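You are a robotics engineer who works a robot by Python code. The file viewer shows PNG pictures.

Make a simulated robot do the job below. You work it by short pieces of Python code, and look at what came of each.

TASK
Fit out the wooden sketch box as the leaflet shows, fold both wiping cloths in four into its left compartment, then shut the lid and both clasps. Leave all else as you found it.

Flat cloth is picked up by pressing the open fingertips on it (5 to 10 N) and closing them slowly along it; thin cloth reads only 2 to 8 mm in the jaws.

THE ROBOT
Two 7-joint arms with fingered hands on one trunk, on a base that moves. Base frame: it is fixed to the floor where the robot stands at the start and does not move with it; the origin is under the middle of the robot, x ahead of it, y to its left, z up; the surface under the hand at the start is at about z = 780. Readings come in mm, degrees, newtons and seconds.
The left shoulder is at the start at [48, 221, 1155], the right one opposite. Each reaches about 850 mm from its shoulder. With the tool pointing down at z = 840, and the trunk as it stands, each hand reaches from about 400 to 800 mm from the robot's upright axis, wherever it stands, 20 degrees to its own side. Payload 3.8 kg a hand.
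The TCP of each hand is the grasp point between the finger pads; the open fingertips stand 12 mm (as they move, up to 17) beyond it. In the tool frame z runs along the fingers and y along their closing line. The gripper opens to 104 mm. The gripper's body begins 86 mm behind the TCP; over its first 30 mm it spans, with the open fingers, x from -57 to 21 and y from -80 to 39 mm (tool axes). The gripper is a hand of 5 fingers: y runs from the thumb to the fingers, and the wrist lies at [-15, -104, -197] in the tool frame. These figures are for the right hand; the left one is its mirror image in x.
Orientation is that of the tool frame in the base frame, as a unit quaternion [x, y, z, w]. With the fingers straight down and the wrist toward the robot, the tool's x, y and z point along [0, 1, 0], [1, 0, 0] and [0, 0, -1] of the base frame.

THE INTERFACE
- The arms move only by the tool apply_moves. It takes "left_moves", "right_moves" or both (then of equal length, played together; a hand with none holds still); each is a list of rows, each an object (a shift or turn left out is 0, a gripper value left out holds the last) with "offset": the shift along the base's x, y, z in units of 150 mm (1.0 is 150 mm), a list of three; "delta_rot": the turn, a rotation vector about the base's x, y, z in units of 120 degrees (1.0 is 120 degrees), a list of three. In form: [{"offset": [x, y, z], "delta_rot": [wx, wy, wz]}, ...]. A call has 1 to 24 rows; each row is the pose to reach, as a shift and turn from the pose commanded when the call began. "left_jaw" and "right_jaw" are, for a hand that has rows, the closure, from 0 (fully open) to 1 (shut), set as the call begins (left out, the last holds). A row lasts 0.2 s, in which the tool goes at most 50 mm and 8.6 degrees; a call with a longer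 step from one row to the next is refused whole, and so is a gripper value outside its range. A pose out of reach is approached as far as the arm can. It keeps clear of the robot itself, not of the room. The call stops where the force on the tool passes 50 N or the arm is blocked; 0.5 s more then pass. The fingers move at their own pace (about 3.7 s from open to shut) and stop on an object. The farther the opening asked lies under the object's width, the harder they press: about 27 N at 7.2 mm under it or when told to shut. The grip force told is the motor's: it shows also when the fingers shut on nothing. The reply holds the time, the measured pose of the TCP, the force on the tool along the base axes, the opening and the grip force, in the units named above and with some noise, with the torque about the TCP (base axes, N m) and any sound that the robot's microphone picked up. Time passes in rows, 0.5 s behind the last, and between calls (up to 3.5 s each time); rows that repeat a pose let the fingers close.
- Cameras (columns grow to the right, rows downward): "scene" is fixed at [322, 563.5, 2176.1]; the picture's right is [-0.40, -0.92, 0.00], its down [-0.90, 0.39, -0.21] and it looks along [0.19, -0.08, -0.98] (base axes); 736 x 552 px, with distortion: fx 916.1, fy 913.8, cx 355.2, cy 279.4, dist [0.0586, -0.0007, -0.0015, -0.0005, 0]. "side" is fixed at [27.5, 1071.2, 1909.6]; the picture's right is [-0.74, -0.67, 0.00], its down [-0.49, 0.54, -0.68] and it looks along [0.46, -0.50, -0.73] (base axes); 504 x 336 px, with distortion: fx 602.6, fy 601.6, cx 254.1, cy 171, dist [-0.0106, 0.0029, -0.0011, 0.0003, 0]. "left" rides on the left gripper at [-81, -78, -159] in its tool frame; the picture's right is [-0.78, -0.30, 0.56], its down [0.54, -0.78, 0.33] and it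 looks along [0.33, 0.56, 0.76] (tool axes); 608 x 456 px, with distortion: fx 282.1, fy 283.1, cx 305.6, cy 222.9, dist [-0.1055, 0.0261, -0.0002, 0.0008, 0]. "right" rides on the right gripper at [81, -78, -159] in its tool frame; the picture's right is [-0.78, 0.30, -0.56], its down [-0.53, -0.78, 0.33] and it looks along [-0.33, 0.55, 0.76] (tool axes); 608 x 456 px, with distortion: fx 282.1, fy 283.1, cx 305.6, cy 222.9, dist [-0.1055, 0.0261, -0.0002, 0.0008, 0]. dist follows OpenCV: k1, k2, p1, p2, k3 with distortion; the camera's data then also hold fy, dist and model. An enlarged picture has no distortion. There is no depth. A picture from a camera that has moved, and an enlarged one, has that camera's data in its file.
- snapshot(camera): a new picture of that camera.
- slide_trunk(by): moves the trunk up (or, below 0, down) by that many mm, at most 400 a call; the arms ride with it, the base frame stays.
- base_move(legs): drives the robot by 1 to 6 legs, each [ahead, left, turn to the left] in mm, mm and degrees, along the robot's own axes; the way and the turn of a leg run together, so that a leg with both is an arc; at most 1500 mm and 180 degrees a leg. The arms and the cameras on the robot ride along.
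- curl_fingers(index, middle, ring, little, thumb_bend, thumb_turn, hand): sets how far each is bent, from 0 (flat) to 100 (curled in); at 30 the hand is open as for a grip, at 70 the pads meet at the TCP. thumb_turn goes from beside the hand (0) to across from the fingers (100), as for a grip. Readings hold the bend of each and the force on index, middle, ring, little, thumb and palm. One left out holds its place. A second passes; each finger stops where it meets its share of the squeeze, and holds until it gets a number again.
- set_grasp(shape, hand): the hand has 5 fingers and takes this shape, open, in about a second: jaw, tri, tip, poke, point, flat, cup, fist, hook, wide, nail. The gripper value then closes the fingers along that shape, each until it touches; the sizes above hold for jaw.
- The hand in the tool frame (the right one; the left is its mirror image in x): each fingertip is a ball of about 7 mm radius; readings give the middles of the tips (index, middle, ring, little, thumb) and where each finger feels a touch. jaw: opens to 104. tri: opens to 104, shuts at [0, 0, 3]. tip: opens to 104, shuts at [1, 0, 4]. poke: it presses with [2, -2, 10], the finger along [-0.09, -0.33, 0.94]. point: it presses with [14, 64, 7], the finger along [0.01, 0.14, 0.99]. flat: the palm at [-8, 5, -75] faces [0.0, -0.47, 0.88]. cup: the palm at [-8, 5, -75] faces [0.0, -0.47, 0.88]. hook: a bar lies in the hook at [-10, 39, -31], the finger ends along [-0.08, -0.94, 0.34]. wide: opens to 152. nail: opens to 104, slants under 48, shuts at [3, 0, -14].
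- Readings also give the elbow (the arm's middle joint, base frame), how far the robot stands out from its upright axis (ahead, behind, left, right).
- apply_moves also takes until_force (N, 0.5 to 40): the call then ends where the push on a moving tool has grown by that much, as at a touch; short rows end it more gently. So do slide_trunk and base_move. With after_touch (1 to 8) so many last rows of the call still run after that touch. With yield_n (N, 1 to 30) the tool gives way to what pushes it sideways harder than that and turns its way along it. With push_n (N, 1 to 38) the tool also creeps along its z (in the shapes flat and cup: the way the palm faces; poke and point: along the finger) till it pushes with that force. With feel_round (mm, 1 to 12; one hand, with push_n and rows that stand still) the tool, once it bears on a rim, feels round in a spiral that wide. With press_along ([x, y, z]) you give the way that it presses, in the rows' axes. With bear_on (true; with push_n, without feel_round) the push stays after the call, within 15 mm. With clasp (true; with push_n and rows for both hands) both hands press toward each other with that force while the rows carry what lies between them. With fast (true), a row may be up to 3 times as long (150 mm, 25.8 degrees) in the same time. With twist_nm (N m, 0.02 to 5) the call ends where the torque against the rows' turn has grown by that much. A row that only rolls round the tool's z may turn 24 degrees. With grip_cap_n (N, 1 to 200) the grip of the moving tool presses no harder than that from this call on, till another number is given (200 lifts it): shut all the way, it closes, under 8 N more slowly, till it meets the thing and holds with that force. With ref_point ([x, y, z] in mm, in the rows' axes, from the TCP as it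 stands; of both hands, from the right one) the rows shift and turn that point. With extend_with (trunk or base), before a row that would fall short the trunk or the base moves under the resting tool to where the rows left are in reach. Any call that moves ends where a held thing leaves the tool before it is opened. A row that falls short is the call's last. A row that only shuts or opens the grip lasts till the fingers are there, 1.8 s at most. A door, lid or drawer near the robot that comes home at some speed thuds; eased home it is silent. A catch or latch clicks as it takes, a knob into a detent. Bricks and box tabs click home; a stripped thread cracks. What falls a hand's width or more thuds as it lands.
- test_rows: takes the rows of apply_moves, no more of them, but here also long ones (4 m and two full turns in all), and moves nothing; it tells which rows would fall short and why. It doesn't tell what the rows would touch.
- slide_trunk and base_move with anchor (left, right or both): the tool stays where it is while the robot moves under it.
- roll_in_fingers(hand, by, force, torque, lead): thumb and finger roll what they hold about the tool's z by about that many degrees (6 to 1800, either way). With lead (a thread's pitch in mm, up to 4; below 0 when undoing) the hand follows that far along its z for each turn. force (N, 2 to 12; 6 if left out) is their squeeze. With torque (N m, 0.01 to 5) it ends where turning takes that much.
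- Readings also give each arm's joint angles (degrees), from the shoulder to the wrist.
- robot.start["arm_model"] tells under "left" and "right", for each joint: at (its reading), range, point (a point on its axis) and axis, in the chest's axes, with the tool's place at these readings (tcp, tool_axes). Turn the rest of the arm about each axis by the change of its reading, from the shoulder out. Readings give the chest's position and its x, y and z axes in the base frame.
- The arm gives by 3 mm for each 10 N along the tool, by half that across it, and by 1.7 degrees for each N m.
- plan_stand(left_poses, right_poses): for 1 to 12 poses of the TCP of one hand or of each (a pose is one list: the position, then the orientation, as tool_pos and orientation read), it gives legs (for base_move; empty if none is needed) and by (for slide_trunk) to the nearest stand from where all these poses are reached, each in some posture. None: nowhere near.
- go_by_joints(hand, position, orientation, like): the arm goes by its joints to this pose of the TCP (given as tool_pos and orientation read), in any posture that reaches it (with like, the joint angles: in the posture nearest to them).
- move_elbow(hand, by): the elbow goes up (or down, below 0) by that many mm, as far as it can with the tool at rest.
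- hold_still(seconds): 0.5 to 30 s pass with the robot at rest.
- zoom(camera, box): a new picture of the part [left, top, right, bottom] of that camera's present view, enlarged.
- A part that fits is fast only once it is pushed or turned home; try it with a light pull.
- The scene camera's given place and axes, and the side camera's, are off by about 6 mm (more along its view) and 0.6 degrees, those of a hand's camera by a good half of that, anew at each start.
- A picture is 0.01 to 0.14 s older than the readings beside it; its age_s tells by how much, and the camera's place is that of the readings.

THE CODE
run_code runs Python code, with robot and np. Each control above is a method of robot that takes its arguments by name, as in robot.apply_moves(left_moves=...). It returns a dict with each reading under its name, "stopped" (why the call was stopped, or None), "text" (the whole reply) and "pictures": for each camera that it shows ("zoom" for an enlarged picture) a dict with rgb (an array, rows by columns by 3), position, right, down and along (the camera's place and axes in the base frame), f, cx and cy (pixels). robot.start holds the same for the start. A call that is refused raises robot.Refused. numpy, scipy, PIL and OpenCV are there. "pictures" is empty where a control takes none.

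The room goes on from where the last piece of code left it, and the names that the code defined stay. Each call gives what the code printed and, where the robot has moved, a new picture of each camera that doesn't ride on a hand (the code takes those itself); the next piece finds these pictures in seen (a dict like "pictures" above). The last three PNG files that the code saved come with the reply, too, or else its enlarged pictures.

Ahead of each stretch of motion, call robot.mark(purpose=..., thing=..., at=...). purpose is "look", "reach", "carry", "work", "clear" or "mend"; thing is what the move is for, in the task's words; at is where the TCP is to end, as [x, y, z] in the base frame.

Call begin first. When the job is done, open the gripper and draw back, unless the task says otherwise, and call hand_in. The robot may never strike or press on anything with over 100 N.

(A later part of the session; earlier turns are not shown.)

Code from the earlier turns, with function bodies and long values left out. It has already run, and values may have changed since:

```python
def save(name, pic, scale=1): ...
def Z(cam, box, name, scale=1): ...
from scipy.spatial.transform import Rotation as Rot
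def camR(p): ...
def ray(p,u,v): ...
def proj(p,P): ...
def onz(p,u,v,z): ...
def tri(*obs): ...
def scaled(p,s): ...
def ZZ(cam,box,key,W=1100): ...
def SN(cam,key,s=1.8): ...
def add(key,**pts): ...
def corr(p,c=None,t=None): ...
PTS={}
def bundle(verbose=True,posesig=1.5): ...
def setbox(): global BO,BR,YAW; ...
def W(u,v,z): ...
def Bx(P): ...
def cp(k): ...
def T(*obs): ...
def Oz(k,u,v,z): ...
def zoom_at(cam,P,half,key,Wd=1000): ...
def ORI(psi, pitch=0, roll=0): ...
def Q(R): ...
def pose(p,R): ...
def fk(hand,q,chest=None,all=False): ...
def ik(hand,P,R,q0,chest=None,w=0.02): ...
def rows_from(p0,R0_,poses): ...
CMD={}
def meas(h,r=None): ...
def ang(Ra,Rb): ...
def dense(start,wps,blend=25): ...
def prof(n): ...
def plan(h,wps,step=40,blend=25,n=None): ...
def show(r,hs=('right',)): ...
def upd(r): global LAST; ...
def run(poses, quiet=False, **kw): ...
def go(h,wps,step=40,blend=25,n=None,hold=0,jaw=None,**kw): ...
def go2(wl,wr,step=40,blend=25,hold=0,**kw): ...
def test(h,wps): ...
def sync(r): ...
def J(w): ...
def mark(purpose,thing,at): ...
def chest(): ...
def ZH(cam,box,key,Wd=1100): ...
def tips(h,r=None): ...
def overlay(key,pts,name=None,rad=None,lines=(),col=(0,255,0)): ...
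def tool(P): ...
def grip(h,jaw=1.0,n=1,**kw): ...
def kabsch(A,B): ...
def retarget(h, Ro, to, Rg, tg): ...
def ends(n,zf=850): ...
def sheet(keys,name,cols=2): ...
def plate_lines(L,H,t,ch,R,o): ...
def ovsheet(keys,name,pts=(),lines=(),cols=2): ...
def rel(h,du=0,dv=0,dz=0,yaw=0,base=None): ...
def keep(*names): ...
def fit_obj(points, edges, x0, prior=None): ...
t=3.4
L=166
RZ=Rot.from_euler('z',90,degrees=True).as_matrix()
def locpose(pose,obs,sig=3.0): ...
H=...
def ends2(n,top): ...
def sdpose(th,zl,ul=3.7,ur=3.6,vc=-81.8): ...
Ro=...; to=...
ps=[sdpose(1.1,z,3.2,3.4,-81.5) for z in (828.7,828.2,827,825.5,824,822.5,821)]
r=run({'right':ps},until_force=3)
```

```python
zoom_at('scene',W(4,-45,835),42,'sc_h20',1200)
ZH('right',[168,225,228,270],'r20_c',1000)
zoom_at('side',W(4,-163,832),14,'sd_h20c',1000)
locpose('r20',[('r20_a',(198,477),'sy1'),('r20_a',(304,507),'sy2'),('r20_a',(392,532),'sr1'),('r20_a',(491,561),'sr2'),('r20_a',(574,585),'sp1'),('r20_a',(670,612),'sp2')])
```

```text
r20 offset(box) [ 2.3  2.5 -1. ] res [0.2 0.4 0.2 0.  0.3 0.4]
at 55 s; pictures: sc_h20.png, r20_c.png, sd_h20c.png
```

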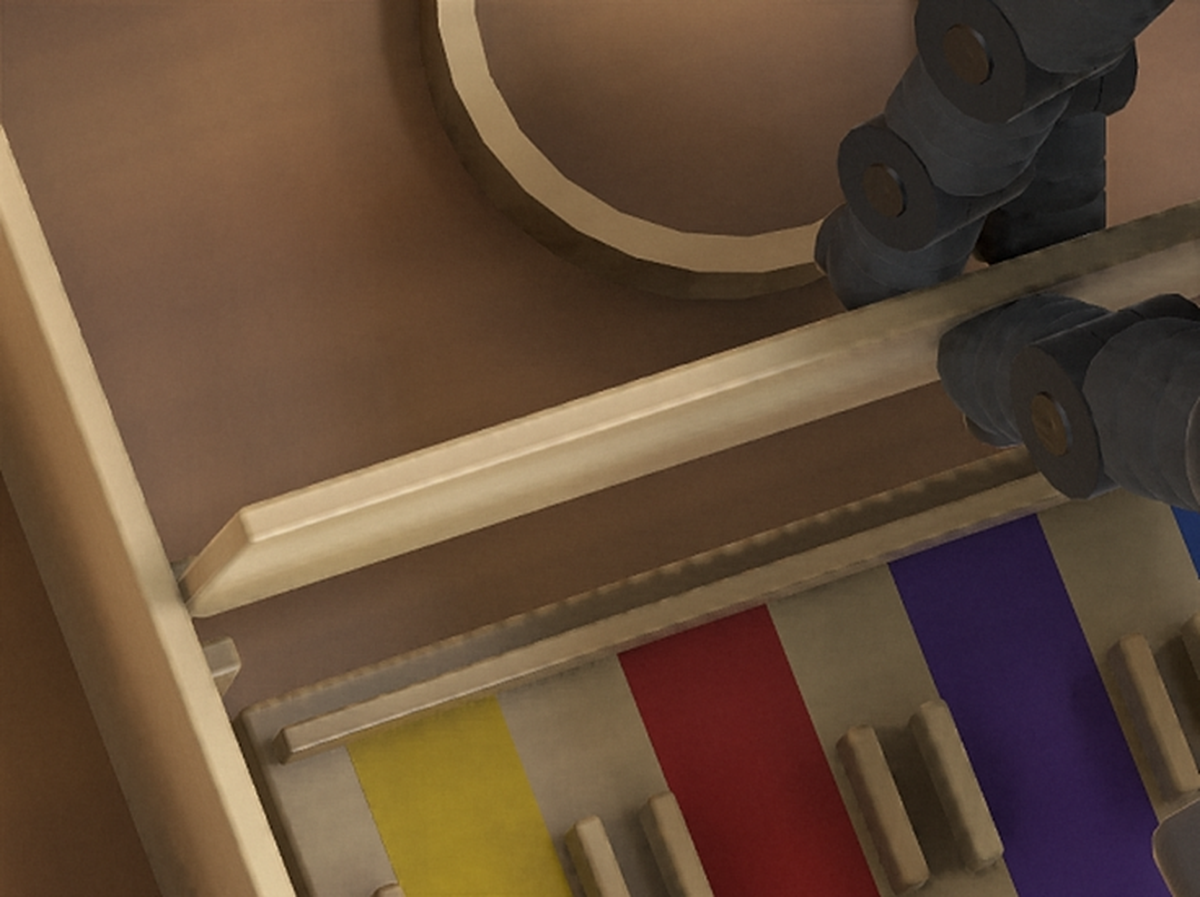

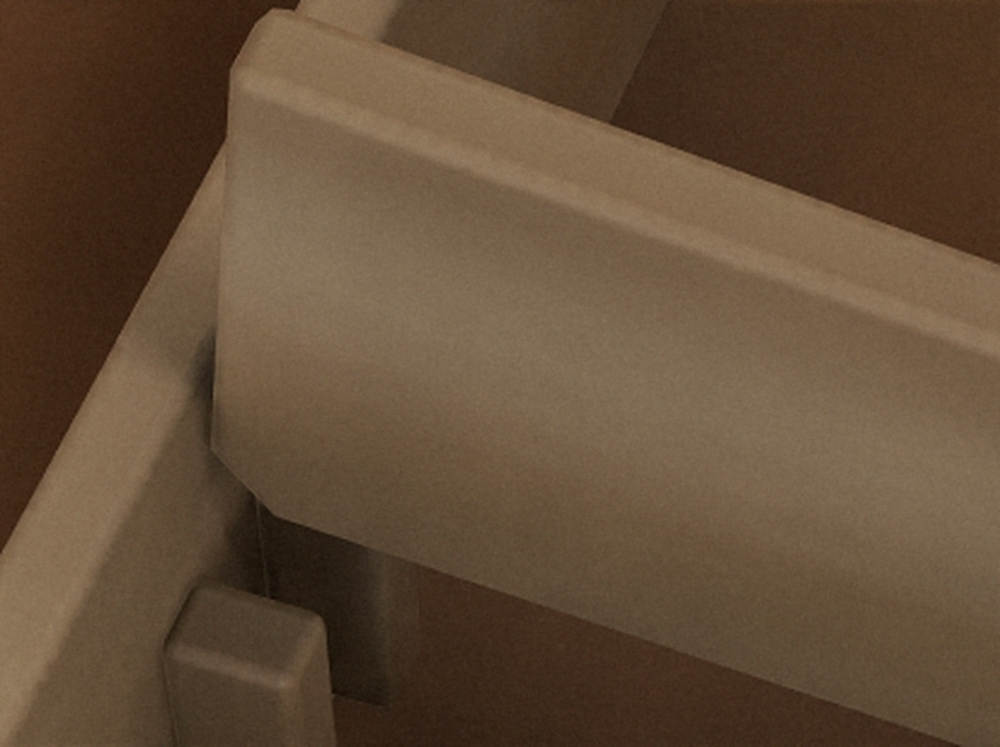

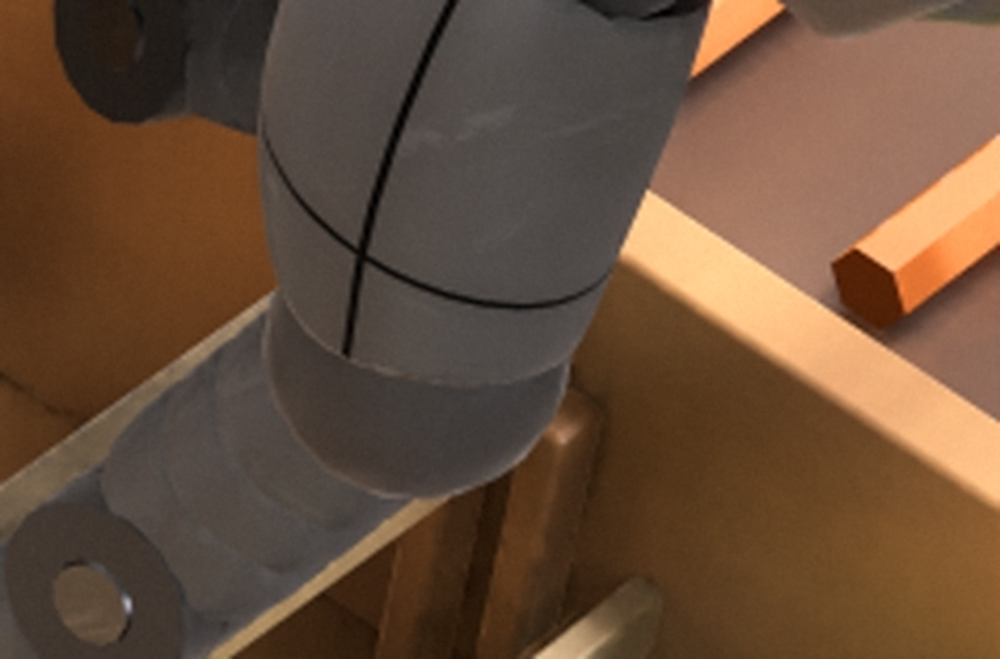

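```python
H=40.6
Ro,to=fit_obj([('sc_h20',(243,524),(0,83,0)),('r20_a',(130,156),(0,83,0)),('sd_h20',(305,508),(0,83,0)),('r20_c',(275,515),(-t/2,79.5,-H))],
 [('sc_h20',[(246,506),(846,312),(1195,201)],(t/2,83,0),(t/2,-83,0)),('sd_h20',[(312,492),(530,335),(788,153)],(t/2,83,0),(t/2,-83,0)),('sd_h20c',[(2,484),(272,292)],(t/2,83,0),(t/2,-83,0)),
  ('sc_h20',[(215,614),(940,381)],(-t/2,83,-H),(-t/2,-83,-H)),('sd_h20',[(312,651),(866,249)],(-t/2,83,-H),(-t/2,-83,-H)),('sd_h20c',[(235,657),(450,498)],(-t/2,83,-H),(-t/2,-83,-H)),
  ('r20_a',[(143,147),(552,293),(882,411)],(t/2,83,0),(t/2,-83,0)),('r20_a',[(142,301),(665,477)],(-t/2,83,-H),(-t/2,-83,-H))],[4,-82,857,0,0,0])
print('feet',Ro@np.array([0,80,-H])+to,Ro@np.array([0,-80,-H])+to)
print([Oz('r20_c',*uv,828.3) for uv in [(200,583),(325,614),(295,675)]])
```

```text
fit t [  3.3 -81.6 866.8] rot [3.12, -1.15, -0.4] res [-0.1 -0.2  0.   0.1  0.4  0.1  0.1 -0.1  0.1 -0.2 -0.1 -0.1  0.   0.2  0.1 -0.1  0.2  0.1 -0.3 -0.2 -0.5 -0.5  0.3  0.4 -0.2  0.  -0.   0.   0.
  0.3  0. ]
feet [  4.6   0.4 830.6] [   3.6 -159.3  821.9]
[array([  0. ,   2.2, 828.3]), array([  0.3,  -3.3, 828.3]), array([ -2.8,  -3.2, 828.3])]
at 55 s; pictures: none, as the robot has not moved
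```

```python
ps=[sdpose(th,z,2.9,3.5,-81.8) for th,z in ((3.1,830.6),(3.1,830.6),(2.7,829.5),(2.3,828.3),(1.8,827),(1.3,825.5),(0.8,823.5),(0.3,821),(0,819))]
r=run({'right':ps},until_force=3); print(r['right_fingertips'])
ZH('right',[160,195,360,345],'r21_a',1000)
zoom_at('side',W(4,-82,835),42,'sd_h21',1200)
```

```text
right box [  2.4 -85.  853.2] err [-0.2  0.   0.5] [ 0.2 -0.   0.3] F [ 0.3  0.1 -0.2] T [0.01, 0.01, 0.01] w 0.0 g 18.3 ff [8.6, 7.3, 0.0, 0.0, 15.6, 0.0] q [46.9, 12.6, -64.3, 108.3, 5.3, -92.6, 81.6]
t 57.0 stopped None []
[[9.3, 4.7, 4.7], [-9.0, 5.9, 3.1], [-24.9, -3.9, -66.3], [-36.9, -5.9, -70.4], [-0.4, -7.4, 3.2]]
at 57 s; pictures: scene, side, r21_a.png, sd_h21.png
```

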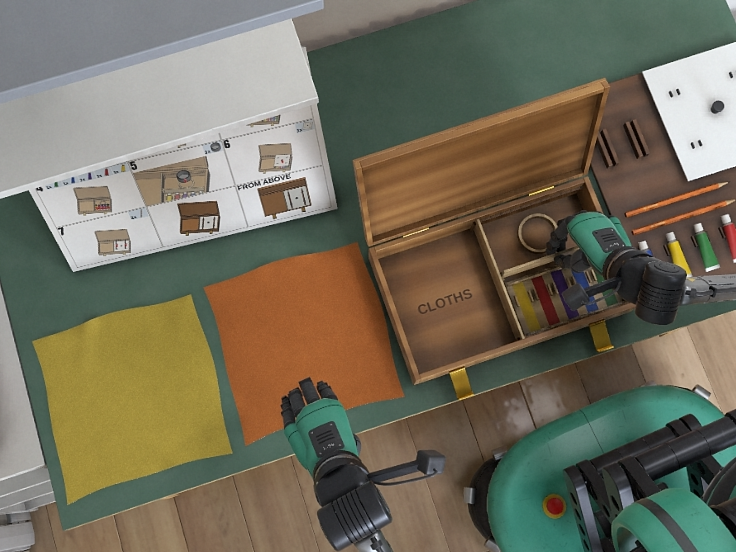

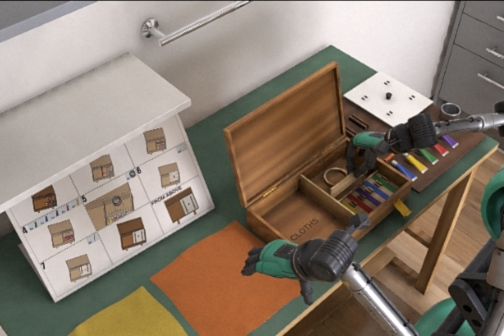

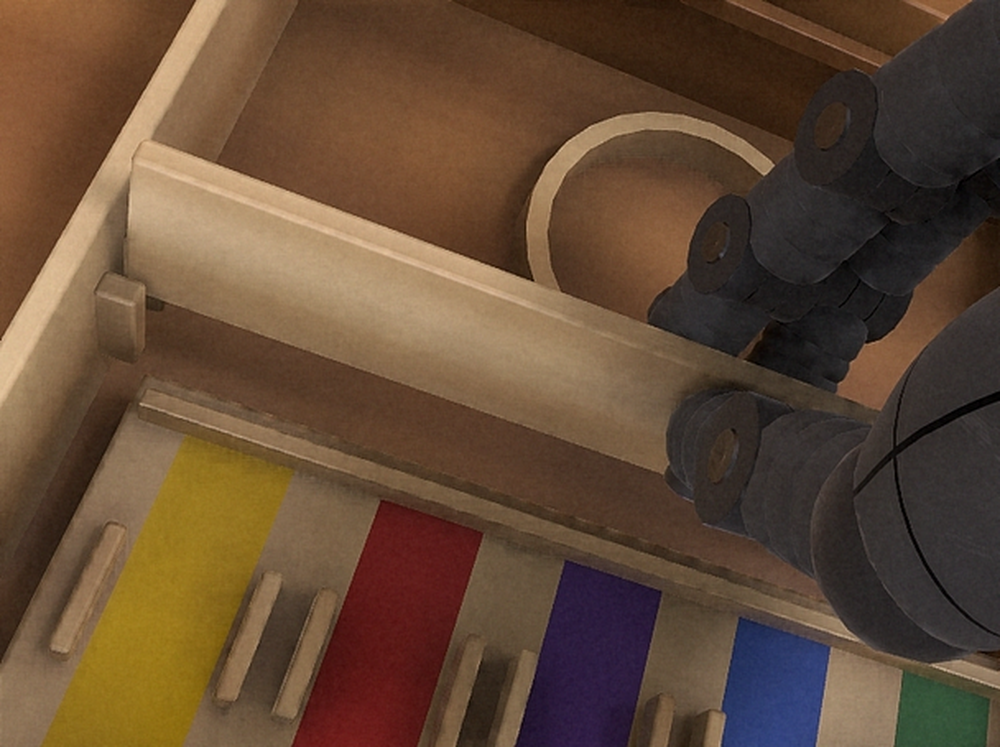

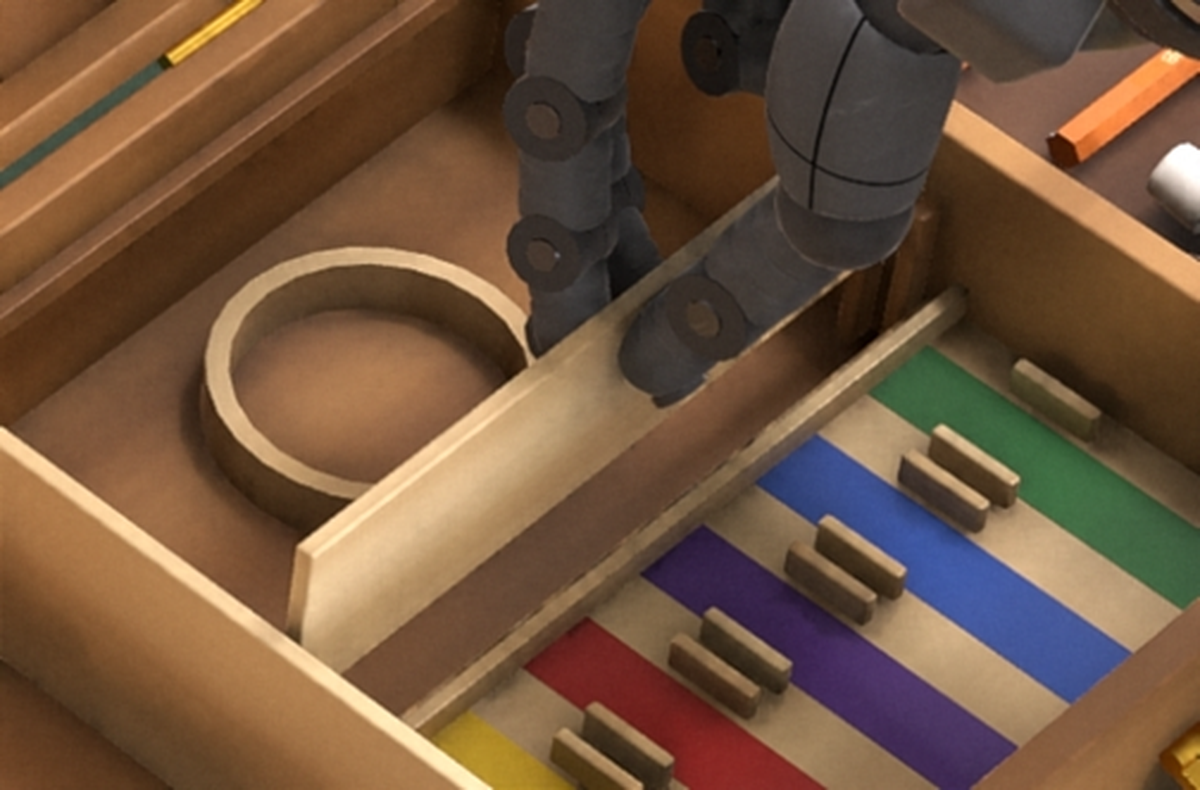

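```python
b=CMD['right']
r=run({'right':[rel('right',0,0,-z,base=b) for z in (2,5,9,13,17,21,25,28,30,32,34,36)]},until_force=4); print(r['right_fingertips'])
ZH('right',[160,195,360,345],'r22_a',1000)
zoom_at('side',W(4,-82,825),42,'sd_h22',1200)
```

```text
right box [  3.  -85.2 820.1] err [0. 0. 0.] [0. 0. 0.] F [ 0.4 -2.1 -0.6] T [-0.02, -0.06, -0.02] w 0.0 g 17.8 ff [11.1, 5.3, 0.1, 0.1, 16.5, 0.1] q [44.4, 13.3, -65.8, 105.6, 2.8, -88.2, 82.6]
t 60.1 stopped stopped in row 12 (right hand): the force on the tool changed by as much as was asked; the commanded pose now lies on the row's line, as far along as the tool got []
[[7.3, 4.6, 4.2], [-9.1, 6.3, 4.1], [-24.9, -3.9, -66.3], [-36.9, -5.9, -70.4], [1.5, -8.8, 3.0]]
at 60 s; pictures: scene, side, r22_a.png, sd_h22.png
```

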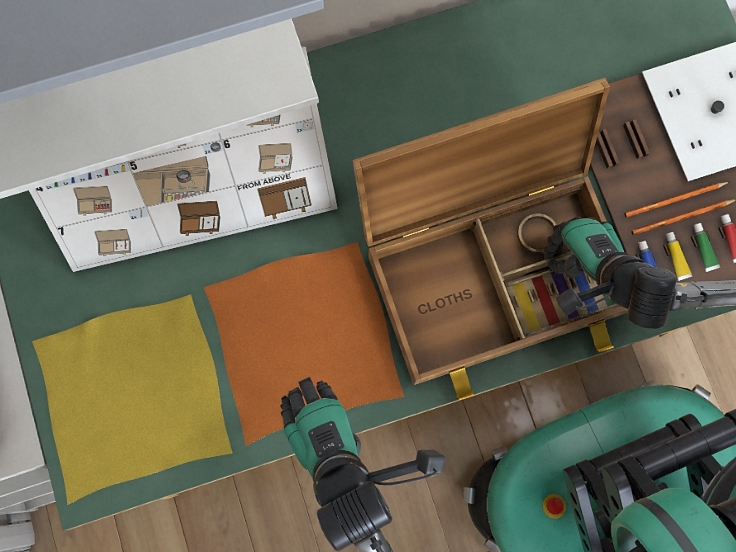

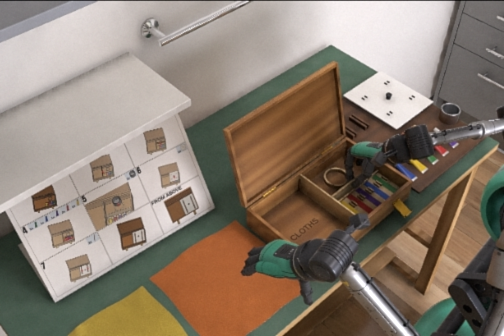

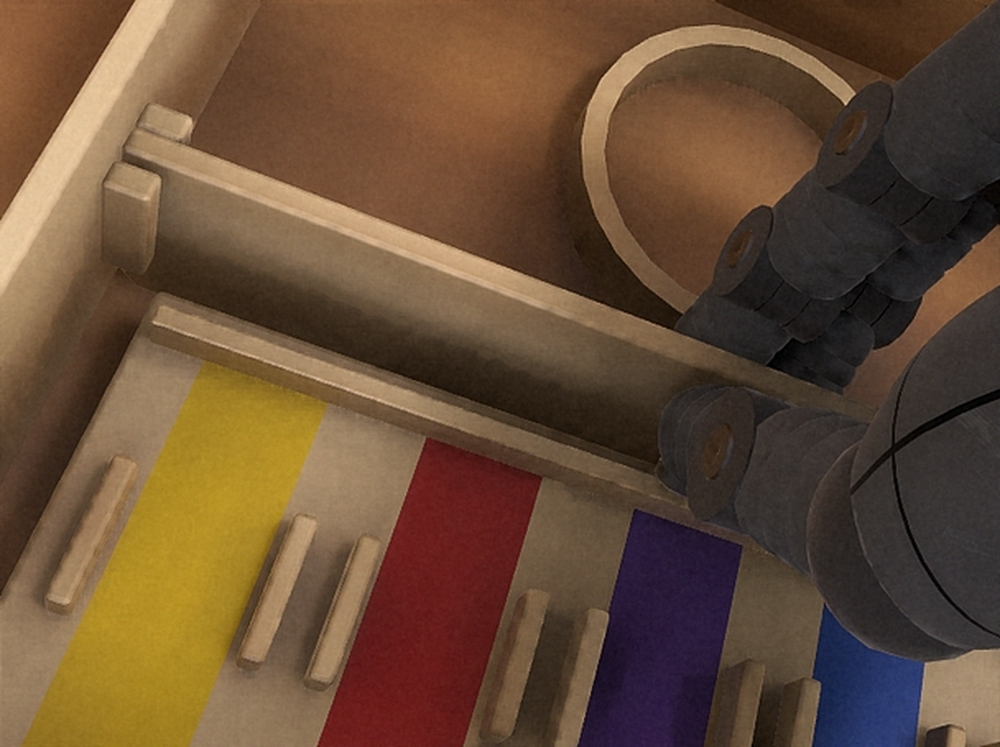

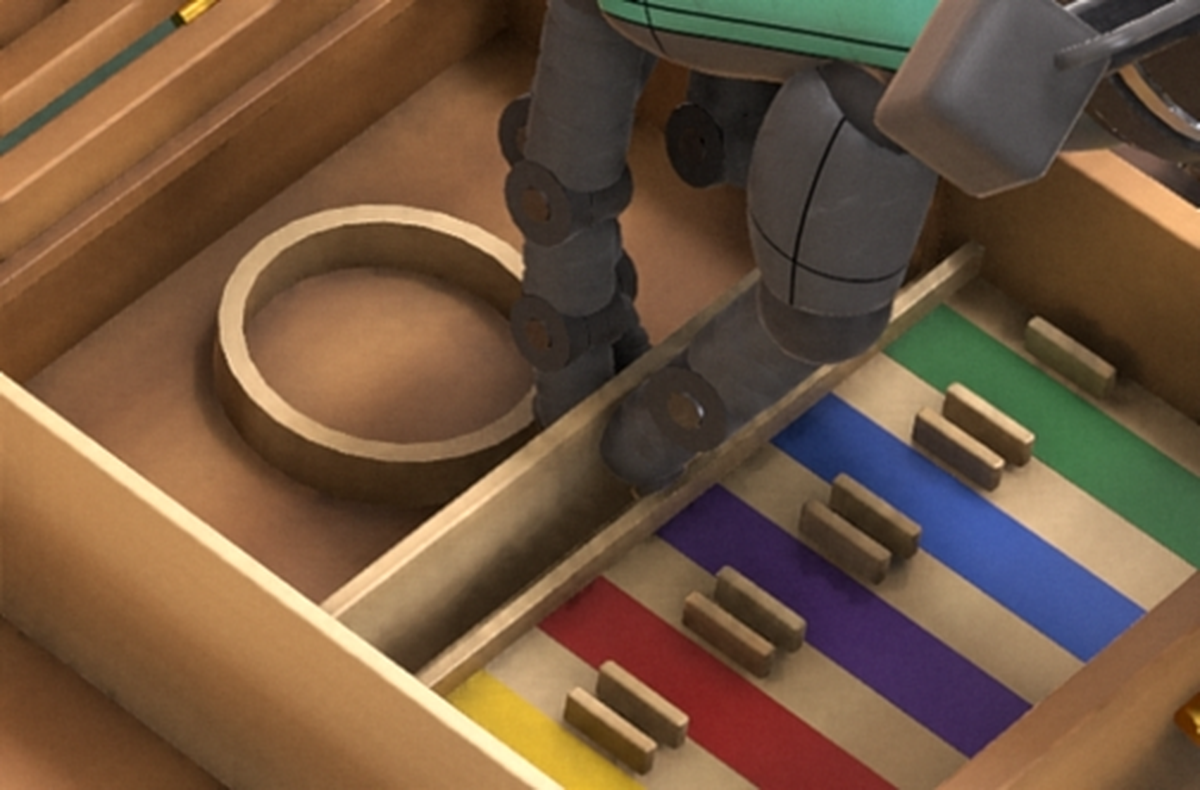

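```python
mark('clear','short divider',W(3,-85,885))
r=grip('right',J(16))
r=go('right',[rel('right',0,0,25),(W(-5,-130,895),ORI(15,0,4))],step=30,blend=12)
TUB={}
for c,cap,a,b in [('blue','cb','tb1','tb2'),('yellow','cy','ty1','ty2'),('green','cg','tg1','tg2'),('red','cr','tr1','tr2'),('purple',None,'tp1','tp2')]:
    ce=Bx(PTS[cap]) if cap else Oz('r1_a',824,619,PTS['cr'][2])
    cr=(Bx(PTS[a])+Bx(PTS[b]))/2; d=ce-cr; Ln=np.linalg.norm(d); d/=Ln
    TUB[c]=dict(cap=ce,crimp=cr,d=d,yaw=np.degrees(np.arctan2(d[1],d[0]))); print(c,ce,cr,round(Ln,1),round(TUB[c]['yaw'],1),round(np.degrees(np.arcsin(d[2])),1))
mark('reach','green tube',W(*(TUB['green']['cap']-5.5*TUB['green']['d'])))
r=robot.set_grasp(shape='tip',hand='right'); upd(r); print(r['right_fingertips'])
g=TUB['green']['cap']-5.5*TUB['green']['d']
r=go('right',[(W(-15,-270,880),ORI(75)),(W(g[0],g[1],840),ORI(89)),(W(g[0],g[1],822),ORI(89))],step=36,jaw=J(24),hold=1); print(r['right_fingertips'])
ZH('right',[200,190,360,340],'r23_a',1000)
zoom_at('side',W(g[0]-10,g[1],830),32,'sd_h23',1000)
zoom_at('scene',W(-20,-85,815),80,'sc_rack2',1200)
```

```text
right box [  4.4 -84.3 821.6] err [1.5 0.7 1.5] [ 0.2 -0.3 -0.1] F [6.2 0.3 3.1] T [-0.03, -0.03, -0.03] w 18.7 g 0.1 ff [0.0, 0.1, 0.1, 0.0, 6.8, 0.0] q [44.5, 13.2, -65.7, 105.6, 2.7, -88.1, 82.6]
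t 61.6 stopped None []
[[8.7, 15.4, 3.8], [-9.2, 15.0, 4.1], [-25.2, -7.1, -56.0], [-36.7, -7.4, -64.0], [0.7, -14.6, 1.2]]
right box [  -6.  -129.   895.4] err [-0.9  1.   0.4] [-0.  -0.1  0. ] F [ 0.1  0.1 -0.2] T [0.0, 0.01, 0.0] w 16.8 g 0.1 ff [0.1, 0.1, 0.0, 0.0, 0.1, 0.1] q [52.7, 21.5, -60.2, 117.1, 21.9, -93.0, 59.2]
t 63.5 stopped None []
blue [ -10.2 -228.1  798.8] [ -84.1 -226.4  790.8] 74.3 -1.3 6.1
yellow [ -10.9 -273.6  798.6] [ -84.8 -271.4  790.8] 74.3 -1.7 6.0
green [ -11.5 -318.8  798.4] [ -85.4 -316.6  790.6] 74.3 -1.7 6.0
red [ -12.4 -363.7  798.5] [ -86.  -361.6  790.8] 74.1 -1.6 6.0
purple [ -13.  -409.2  798.5] [ -86.8 -406.5  790.8] 74.3 -2.1 6.0
[[1.0, 54.6, 2.8], [-9.5, -5.3, -43.3], [-25.3, -7.0, -55.1], [-35.9, -8.2, -61.3], [0.4, -58.2, 2.0]]
right box [ -17.7 -318.5  821.5] err [-0.6  0.2 -0.5] [-0.  -0.1 -0.1] F [0.1 0.  0. ] T [0.0, 0.0, 0.0] w 23.4 g 0.1 ff [0.0, 0.1, 0.0, 0.0, 0.0, 0.0] q [43.2, 57.3, -48.8, 109.0, 89.8, -64.9, -48.9]
t 67.8 stopped None []
[[-0.8, 17.9, 3.6], [-8.9, -3.9, -47.4], [-25.3, -7.0, -55.1], [-35.9, -8.2, -61.3], [0.3, -20.3, 3.9]]
at 68 s; pictures: scene, side, r23_a.png, sd_h23.png, sc_rack2.png
```

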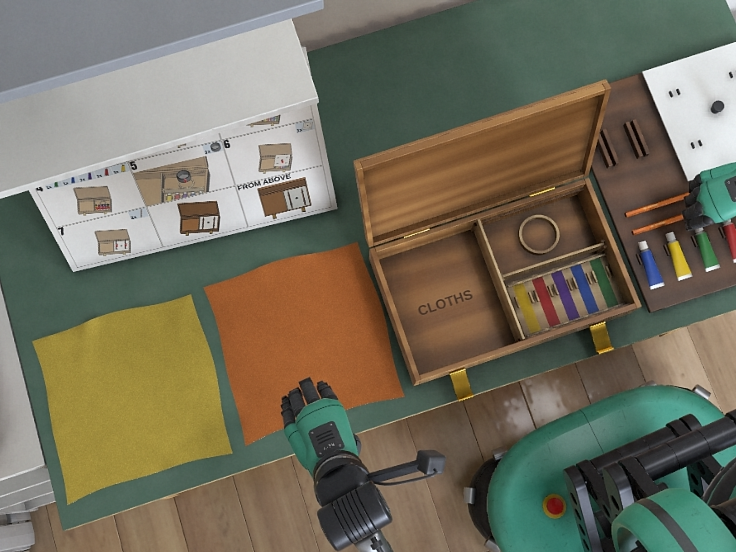

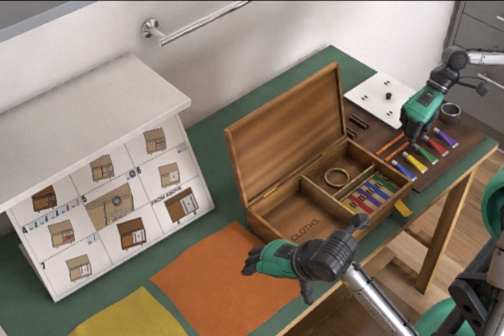

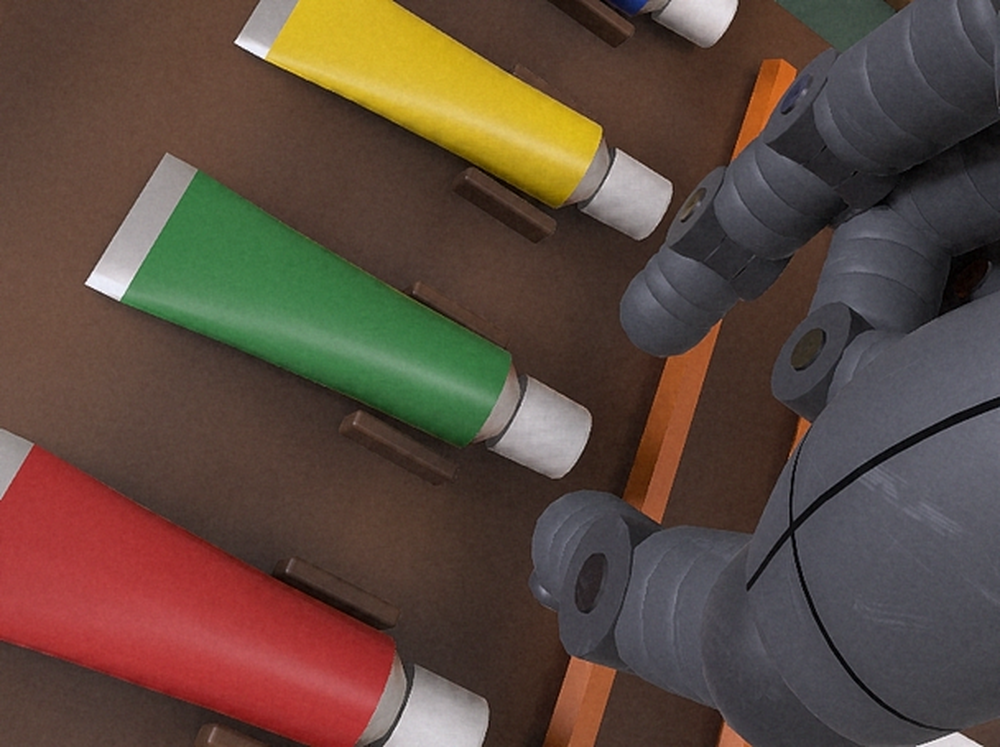

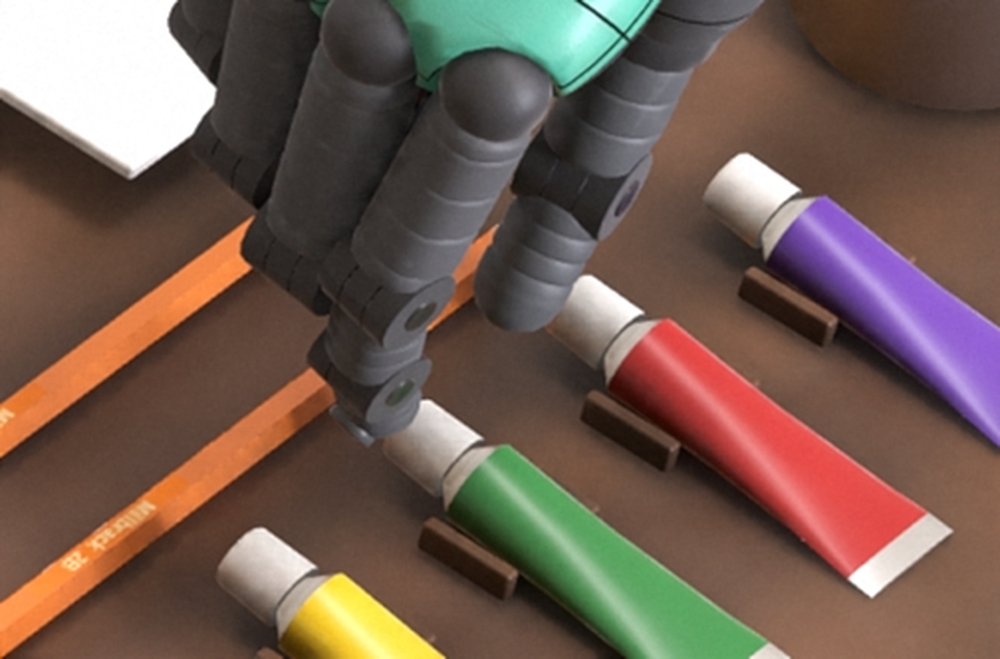

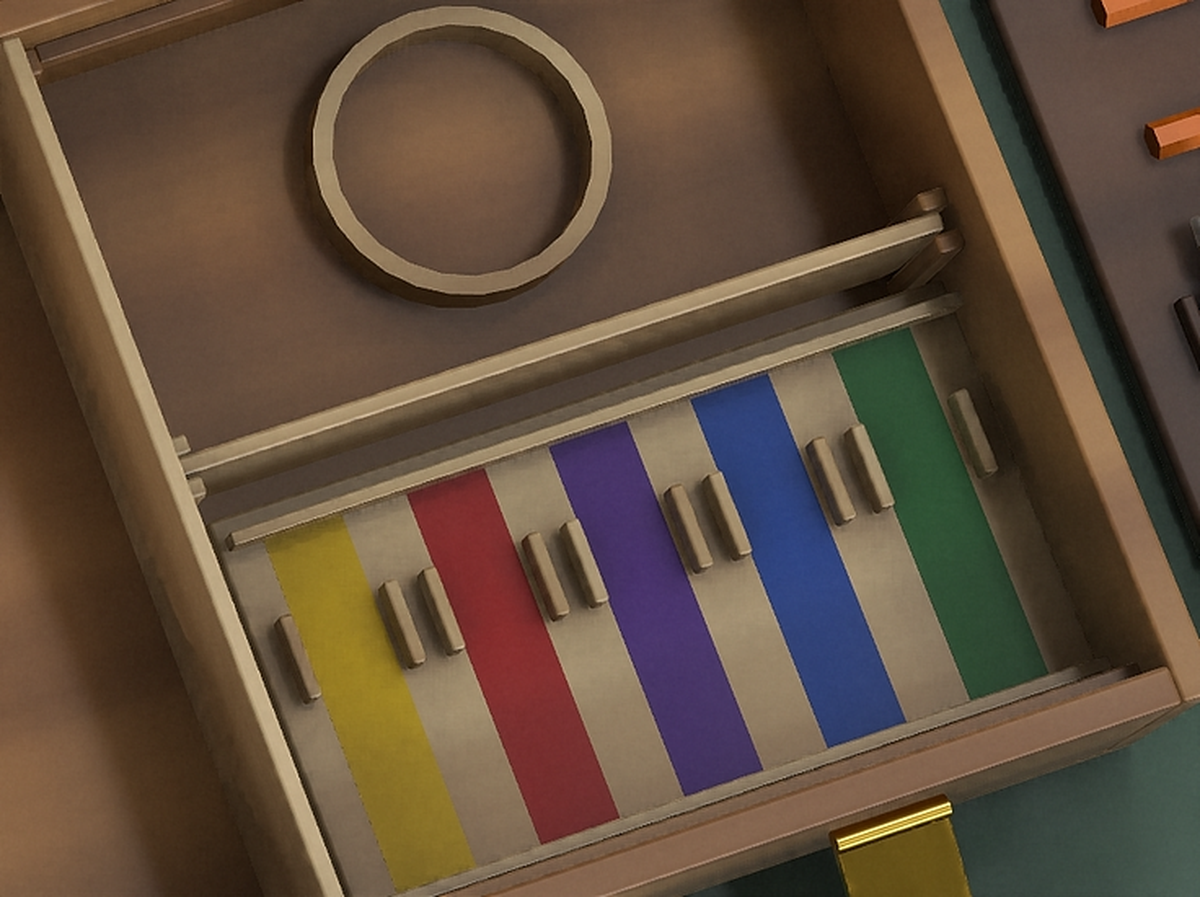

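```python
zr=PTS['sp1'][2]
for n,uv in [('sy1',(265,541)),('sy2',(343,516)),('sr1',(408,494)),('sr2',(486,469)),('sp1',(550,447)),('sp2',(627,422)),('ring',(461,150))]:
    print(n,Oz('sc_rack2',*uv,PTS[n][2]),Bx(PTS[n]))
for uv in [(692,400),(768,375),(833,353),(910,328),(397,893),(476,869),(541,843),(619,818),(685,796),(763,770),(828,747),(906,721),(970,699),(1048,673)]: print(Oz('sc_rack2',*uv,zr),end=' ')
print()
for uv in [(287,616),(312,700),(390,581),(416,665),(430,568),(456,652),(854,425),(882,510),(960,391),(987,473)]: print(Oz('sc_rack2',*uv,zr+7.5),end=' ')
locpose('r23',[('r23_a',(166,154),'tg1'),('r23_a',(85,283),'tg2'),('r23_a',(235,41),'ty2'),('r23_a',(781,66),'pe2')][:3])
print(proj(cp('r23_a'),PTS['cg']),proj(cp('r23_a'),PTS['cy']))
overlay('r23_a',[PTS['cg'],PTS['cy'],PTS['cb'],PTS['cr']]+list(tips('right')[[0,4]]))
```

```text
sy1 [-13.5 -15.2 806.4] [-11.9 -15.2 806.4]
sy2 [-13.9 -32.  806.8] [-12.1 -31.6 806.8]
sr1 [-13.8 -46.3 806.5] [-11.8 -46.5 806.5]
sr2 [-14.1 -63.2 806.5] [-11.9 -62.9 806.5]
sp1 [-14.  -77.2 806.5] [-11.8 -77.5 806.5]
sp2 [-14.3 -94.  806.6] [-11.9 -93.7 806.6]
ring [ 51.7 -84.7 799.5] [ 53.7 -84.9 799.5]
[ -14.3 -108.3  806.5] [ -14.4 -124.9  806.5] [ -14.4 -139.2  806.5] [ -14.6 -156.1  806.5] [-89.9 -14.5 806.5] [-90.5 -31.3 806.5] [-89.7 -45.6 806.5] [-90.1 -62.4 806.5] [-90.2 -76.6 806.5] [-90.3 -93.5 806.5] [ -90.2 -107.7  806.5] [ -90.3 -124.6  806.5] [ -90.3 -138.5  806.5] [ -90.5 -155.5  806.5] 
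[-30.5 -12.2 814. ] [-48.3 -10.8 814. ] [-30.5 -34.5 814. ] [-48.4 -33.2 814. ] [-30.6 -43.1 814. ] [-48.5 -41.8 814. ] [ -30.8 -135.3  814. ] [ -49.1 -134.   814. ] [ -31.2 -158.3  814. ] [ -48.9 -157.   814. ] r23 offset(box) [ 0.  -0.4  0.3] res [0.1 0.1 0. ]
[567.2 455.6] [650.8 220. ]
at 68 s; pictures: r23_a.png
```

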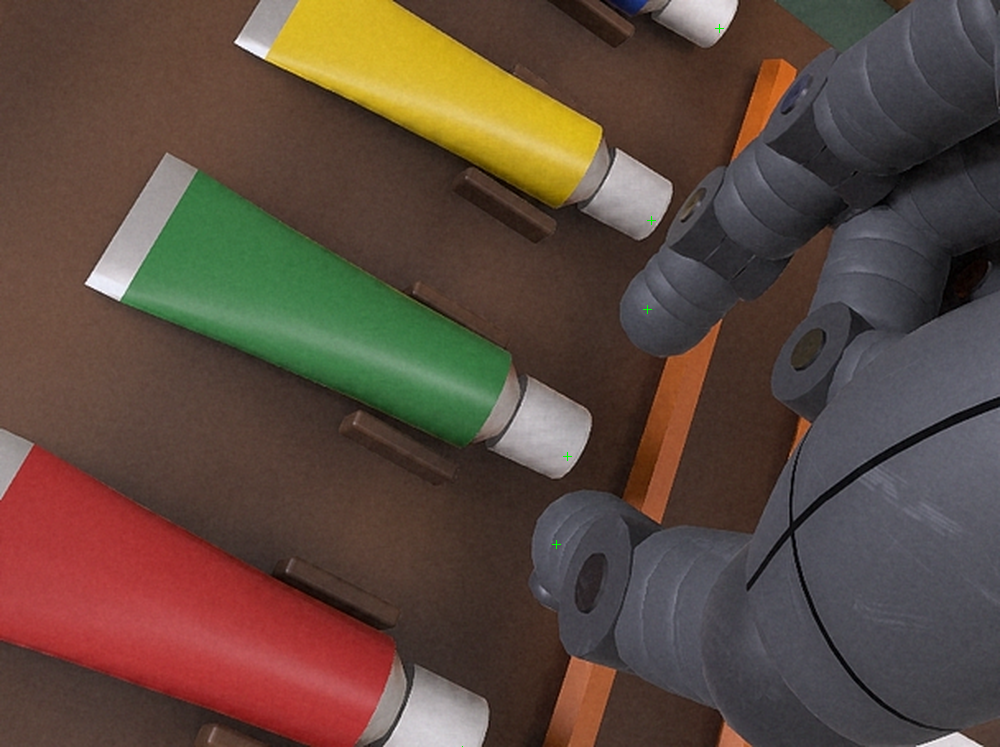

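```python
def axis_from(*views):
    # each: key, (u,v),(u,v) two points on the midline -> line (point,dir) in box frame
    N=[];D=[]
    for k,a,b in views:
        o,d1=ray(cp(k),*a);_,d2=ray(cp(k),*b);n=np.cross(d1,d2);n/=np.linalg.norm(n);N.append(n);D.append(n@o)
    N=np.array(N);u,s,vt=np.linalg.svd(N);d=vt[-1]; P=np.linalg.lstsq(np.vstack([N,d]),np.r_[D,0],rcond=None)[0]
    return Bx(P),BR.T@d
print('cap base',T(('r23_a',509,412),('sd_h23',463,467)),'cap end',T(('r23_a',572,446),('sd_h23',407,427)))
print('shoulder',T(('r23_a',489,399),('sd_h23',480,479)))
print('cap dia',np.linalg.norm(Oz('r23_a',527,376,798)-Oz('r23_a',490,449,798)))
print('tray z', T(('r23_a',340,431),('sd_h23',545,576)))
```

```text
cap base (array([ -24.3, -317.8,  799.4]), [0.5, 0.5]) cap end (array([ -12.7, -318. ,  800.3]), [0.4, 0.4])
shoulder (array([ -28. , -317.6,  799.3]), [0.5, 0.5])
cap dia 13.423569206834278
tray z (array([ -40.8, -325.6,  779.5]), [0.0, 0.0])
at 68 s; pictures: none, as the robot has not moved
```

```python
ps=[(W(-17.3,-317.2,z),ORI(88.7)) for z in (816,809,805,803,801,799.5,798,796.5,795)]
r=run({'right':ps},until_force=1.5); print(r['right_fingertips'],r.get('right_touch'))
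ZH('right',[200,190,360,340],'r24_a',900)
zoom_at('side',W(-25,-318,810),24,'sd_h24',900)
```

```text
right box [ -17.7 -316.   799.9] err [0. 0. 0.] [0. 0. 0.] F [ 0.3 -0.1  1.1] T [0.01, -0.01, -0.02] w 24.6 g 0.0 ff [1.0, 0.0, 0.0, 0.0, 0.0, 0.0] q [42.9, 56.5, -51.4, 107.0, 89.0, -62.4, -50.4]
t 70.1 stopped stopped in row 8 (right hand): the force on the tool changed by as much as was asked; the commanded pose now lies on the row's line, as far along as the tool got []
[[-0.2, 19.4, 4.7], [-8.9, -3.9, -47.4], [-25.3, -7.0, -55.1], [-35.9, -8.2, -61.3], [0.3, -20.3, 3.9]] [[2.6, 19.8, 11.4], None, None, None, None]
at 70 s; pictures: scene, side, r24_a.png, sd_h24.png
```

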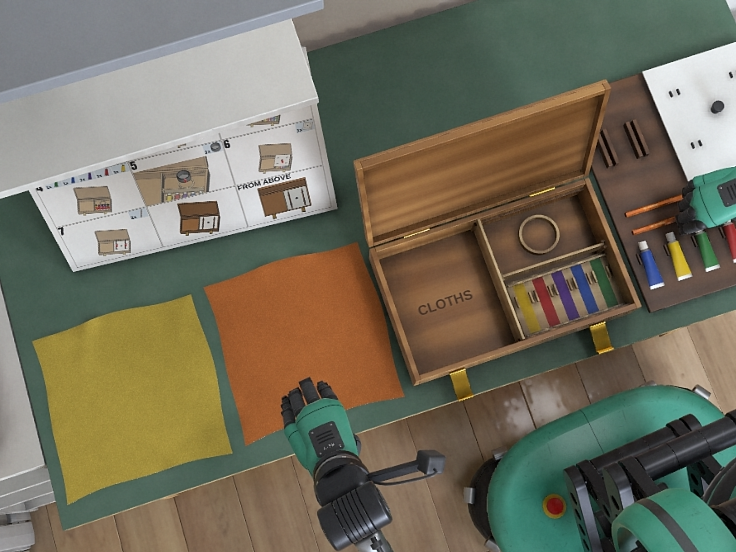

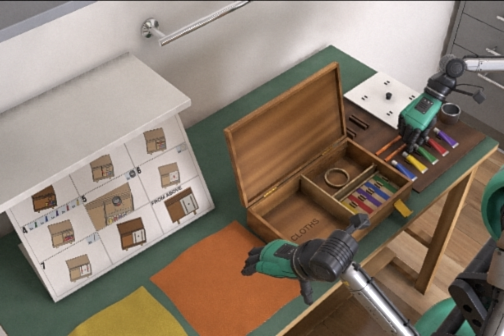

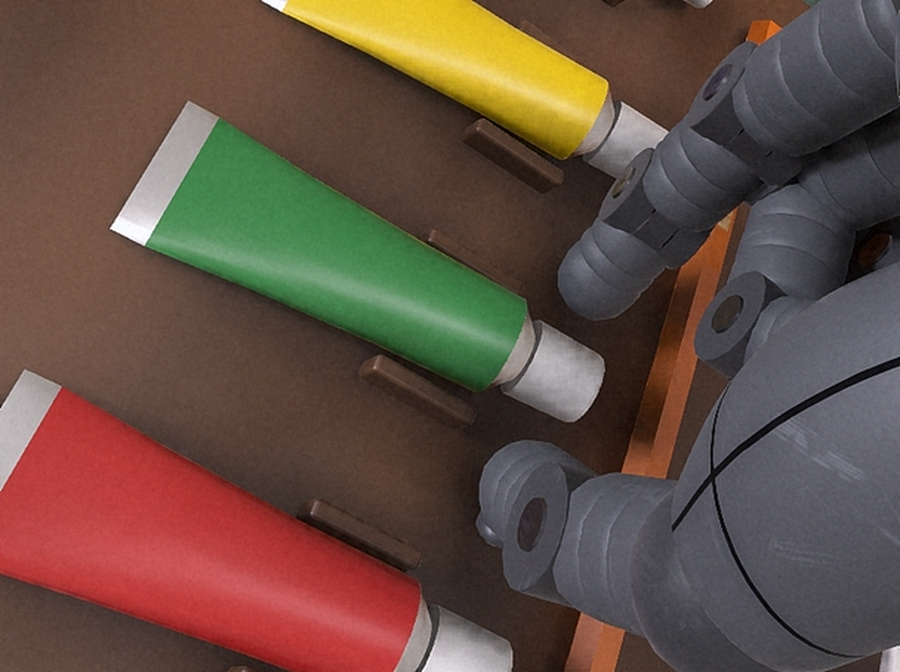

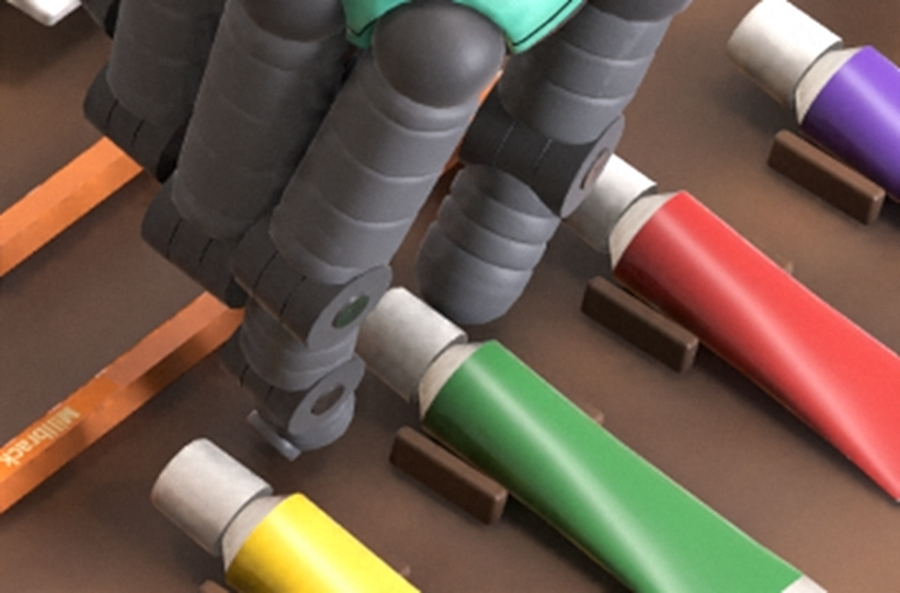

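```python
r=run({'right':[(W(-17.5,-316.8,801.8),ORI(88.7))]},right_jaw=1.0,grip_cap_n=8); print(r['right_fingertips'],r.get('right_touch'))
ZH('right',[200,190,360,340],'r25_a',900)
```

```text
right box [ -17.9 -316.9  802. ] err [-0.4 -0.1  0.2] [ 0.1 -0.  -0.4] F [-0.1  0.2  0. ] T [-0.03, -0.02, -0.02] w 14.8 g 0.1 ff [0.0, 0.1, 0.0, 0.0, 0.0, 0.1] q [42.8, 56.9, -51.2, 107.5, 88.9, -62.2, -49.8]
t 70.7 stopped None []
[[-0.2, 14.3, 4.5], [-8.9, -3.9, -47.4], [-25.3, -7.0, -55.1], [-35.9, -8.2, -61.3], [0.0, -14.8, 2.9]] None
at 71 s; pictures: scene, side, r25_a.png
```

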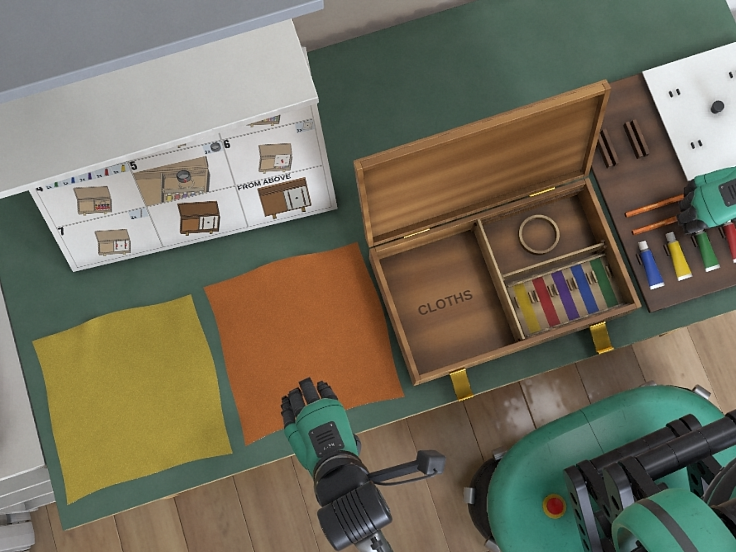

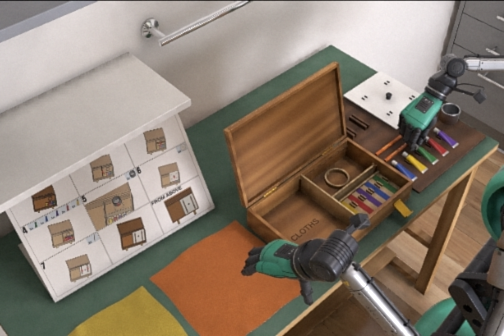

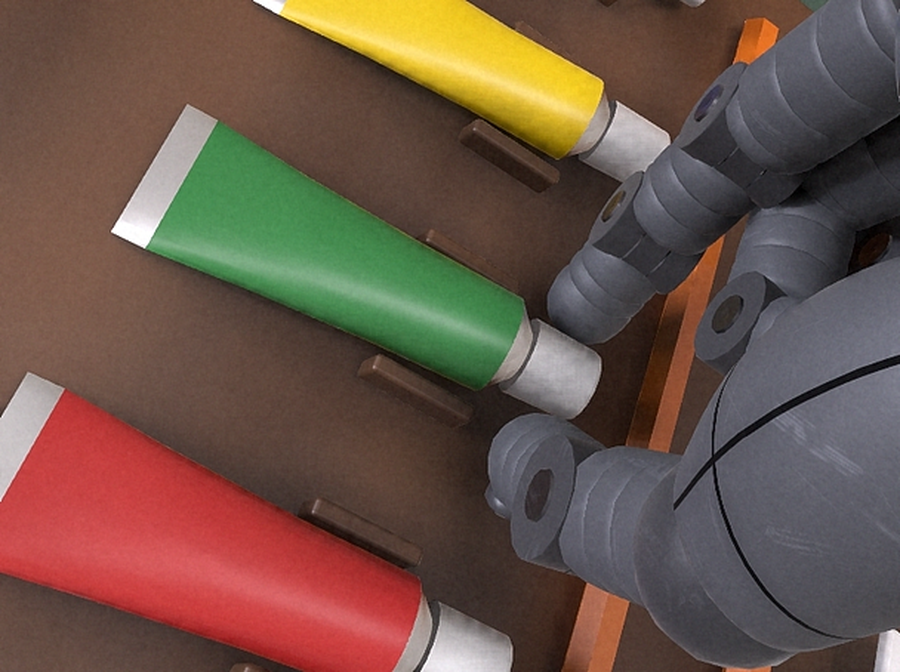

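```python
r=grip('right',1.0,n=2,grip_cap_n=8); print(r.get('right_touch'))
ZH('right',[200,190,360,340],'r25_a',900)
```

```text
right box [ -17.8 -316.8  801.9] err [-0.3 -0.   0.1] [ 0.1 -0.1 -0.4] F [0.  0.5 0. ] T [-0.03, -0.01, -0.02] w 9.0 g 8.0 ff [6.9, 0.0, 0.1, 0.0, 7.1, 0.0] q [42.8, 56.8, -51.2, 107.5, 88.9, -62.2, -49.8]
t 71.7 stopped None []
[[0.6, 8.7, 4.3], [-8.7, -3.2, -52.1], [-24.6, -7.4, -59.7], [-36.2, -6.8, -67.0], [0.4, -12.2, 2.9]]
[[1.5, 4.9, 4.1], None, None, None, [0.4, -7.0, 3.2]]
at 72 s; pictures: scene, side, r25_a.png
```

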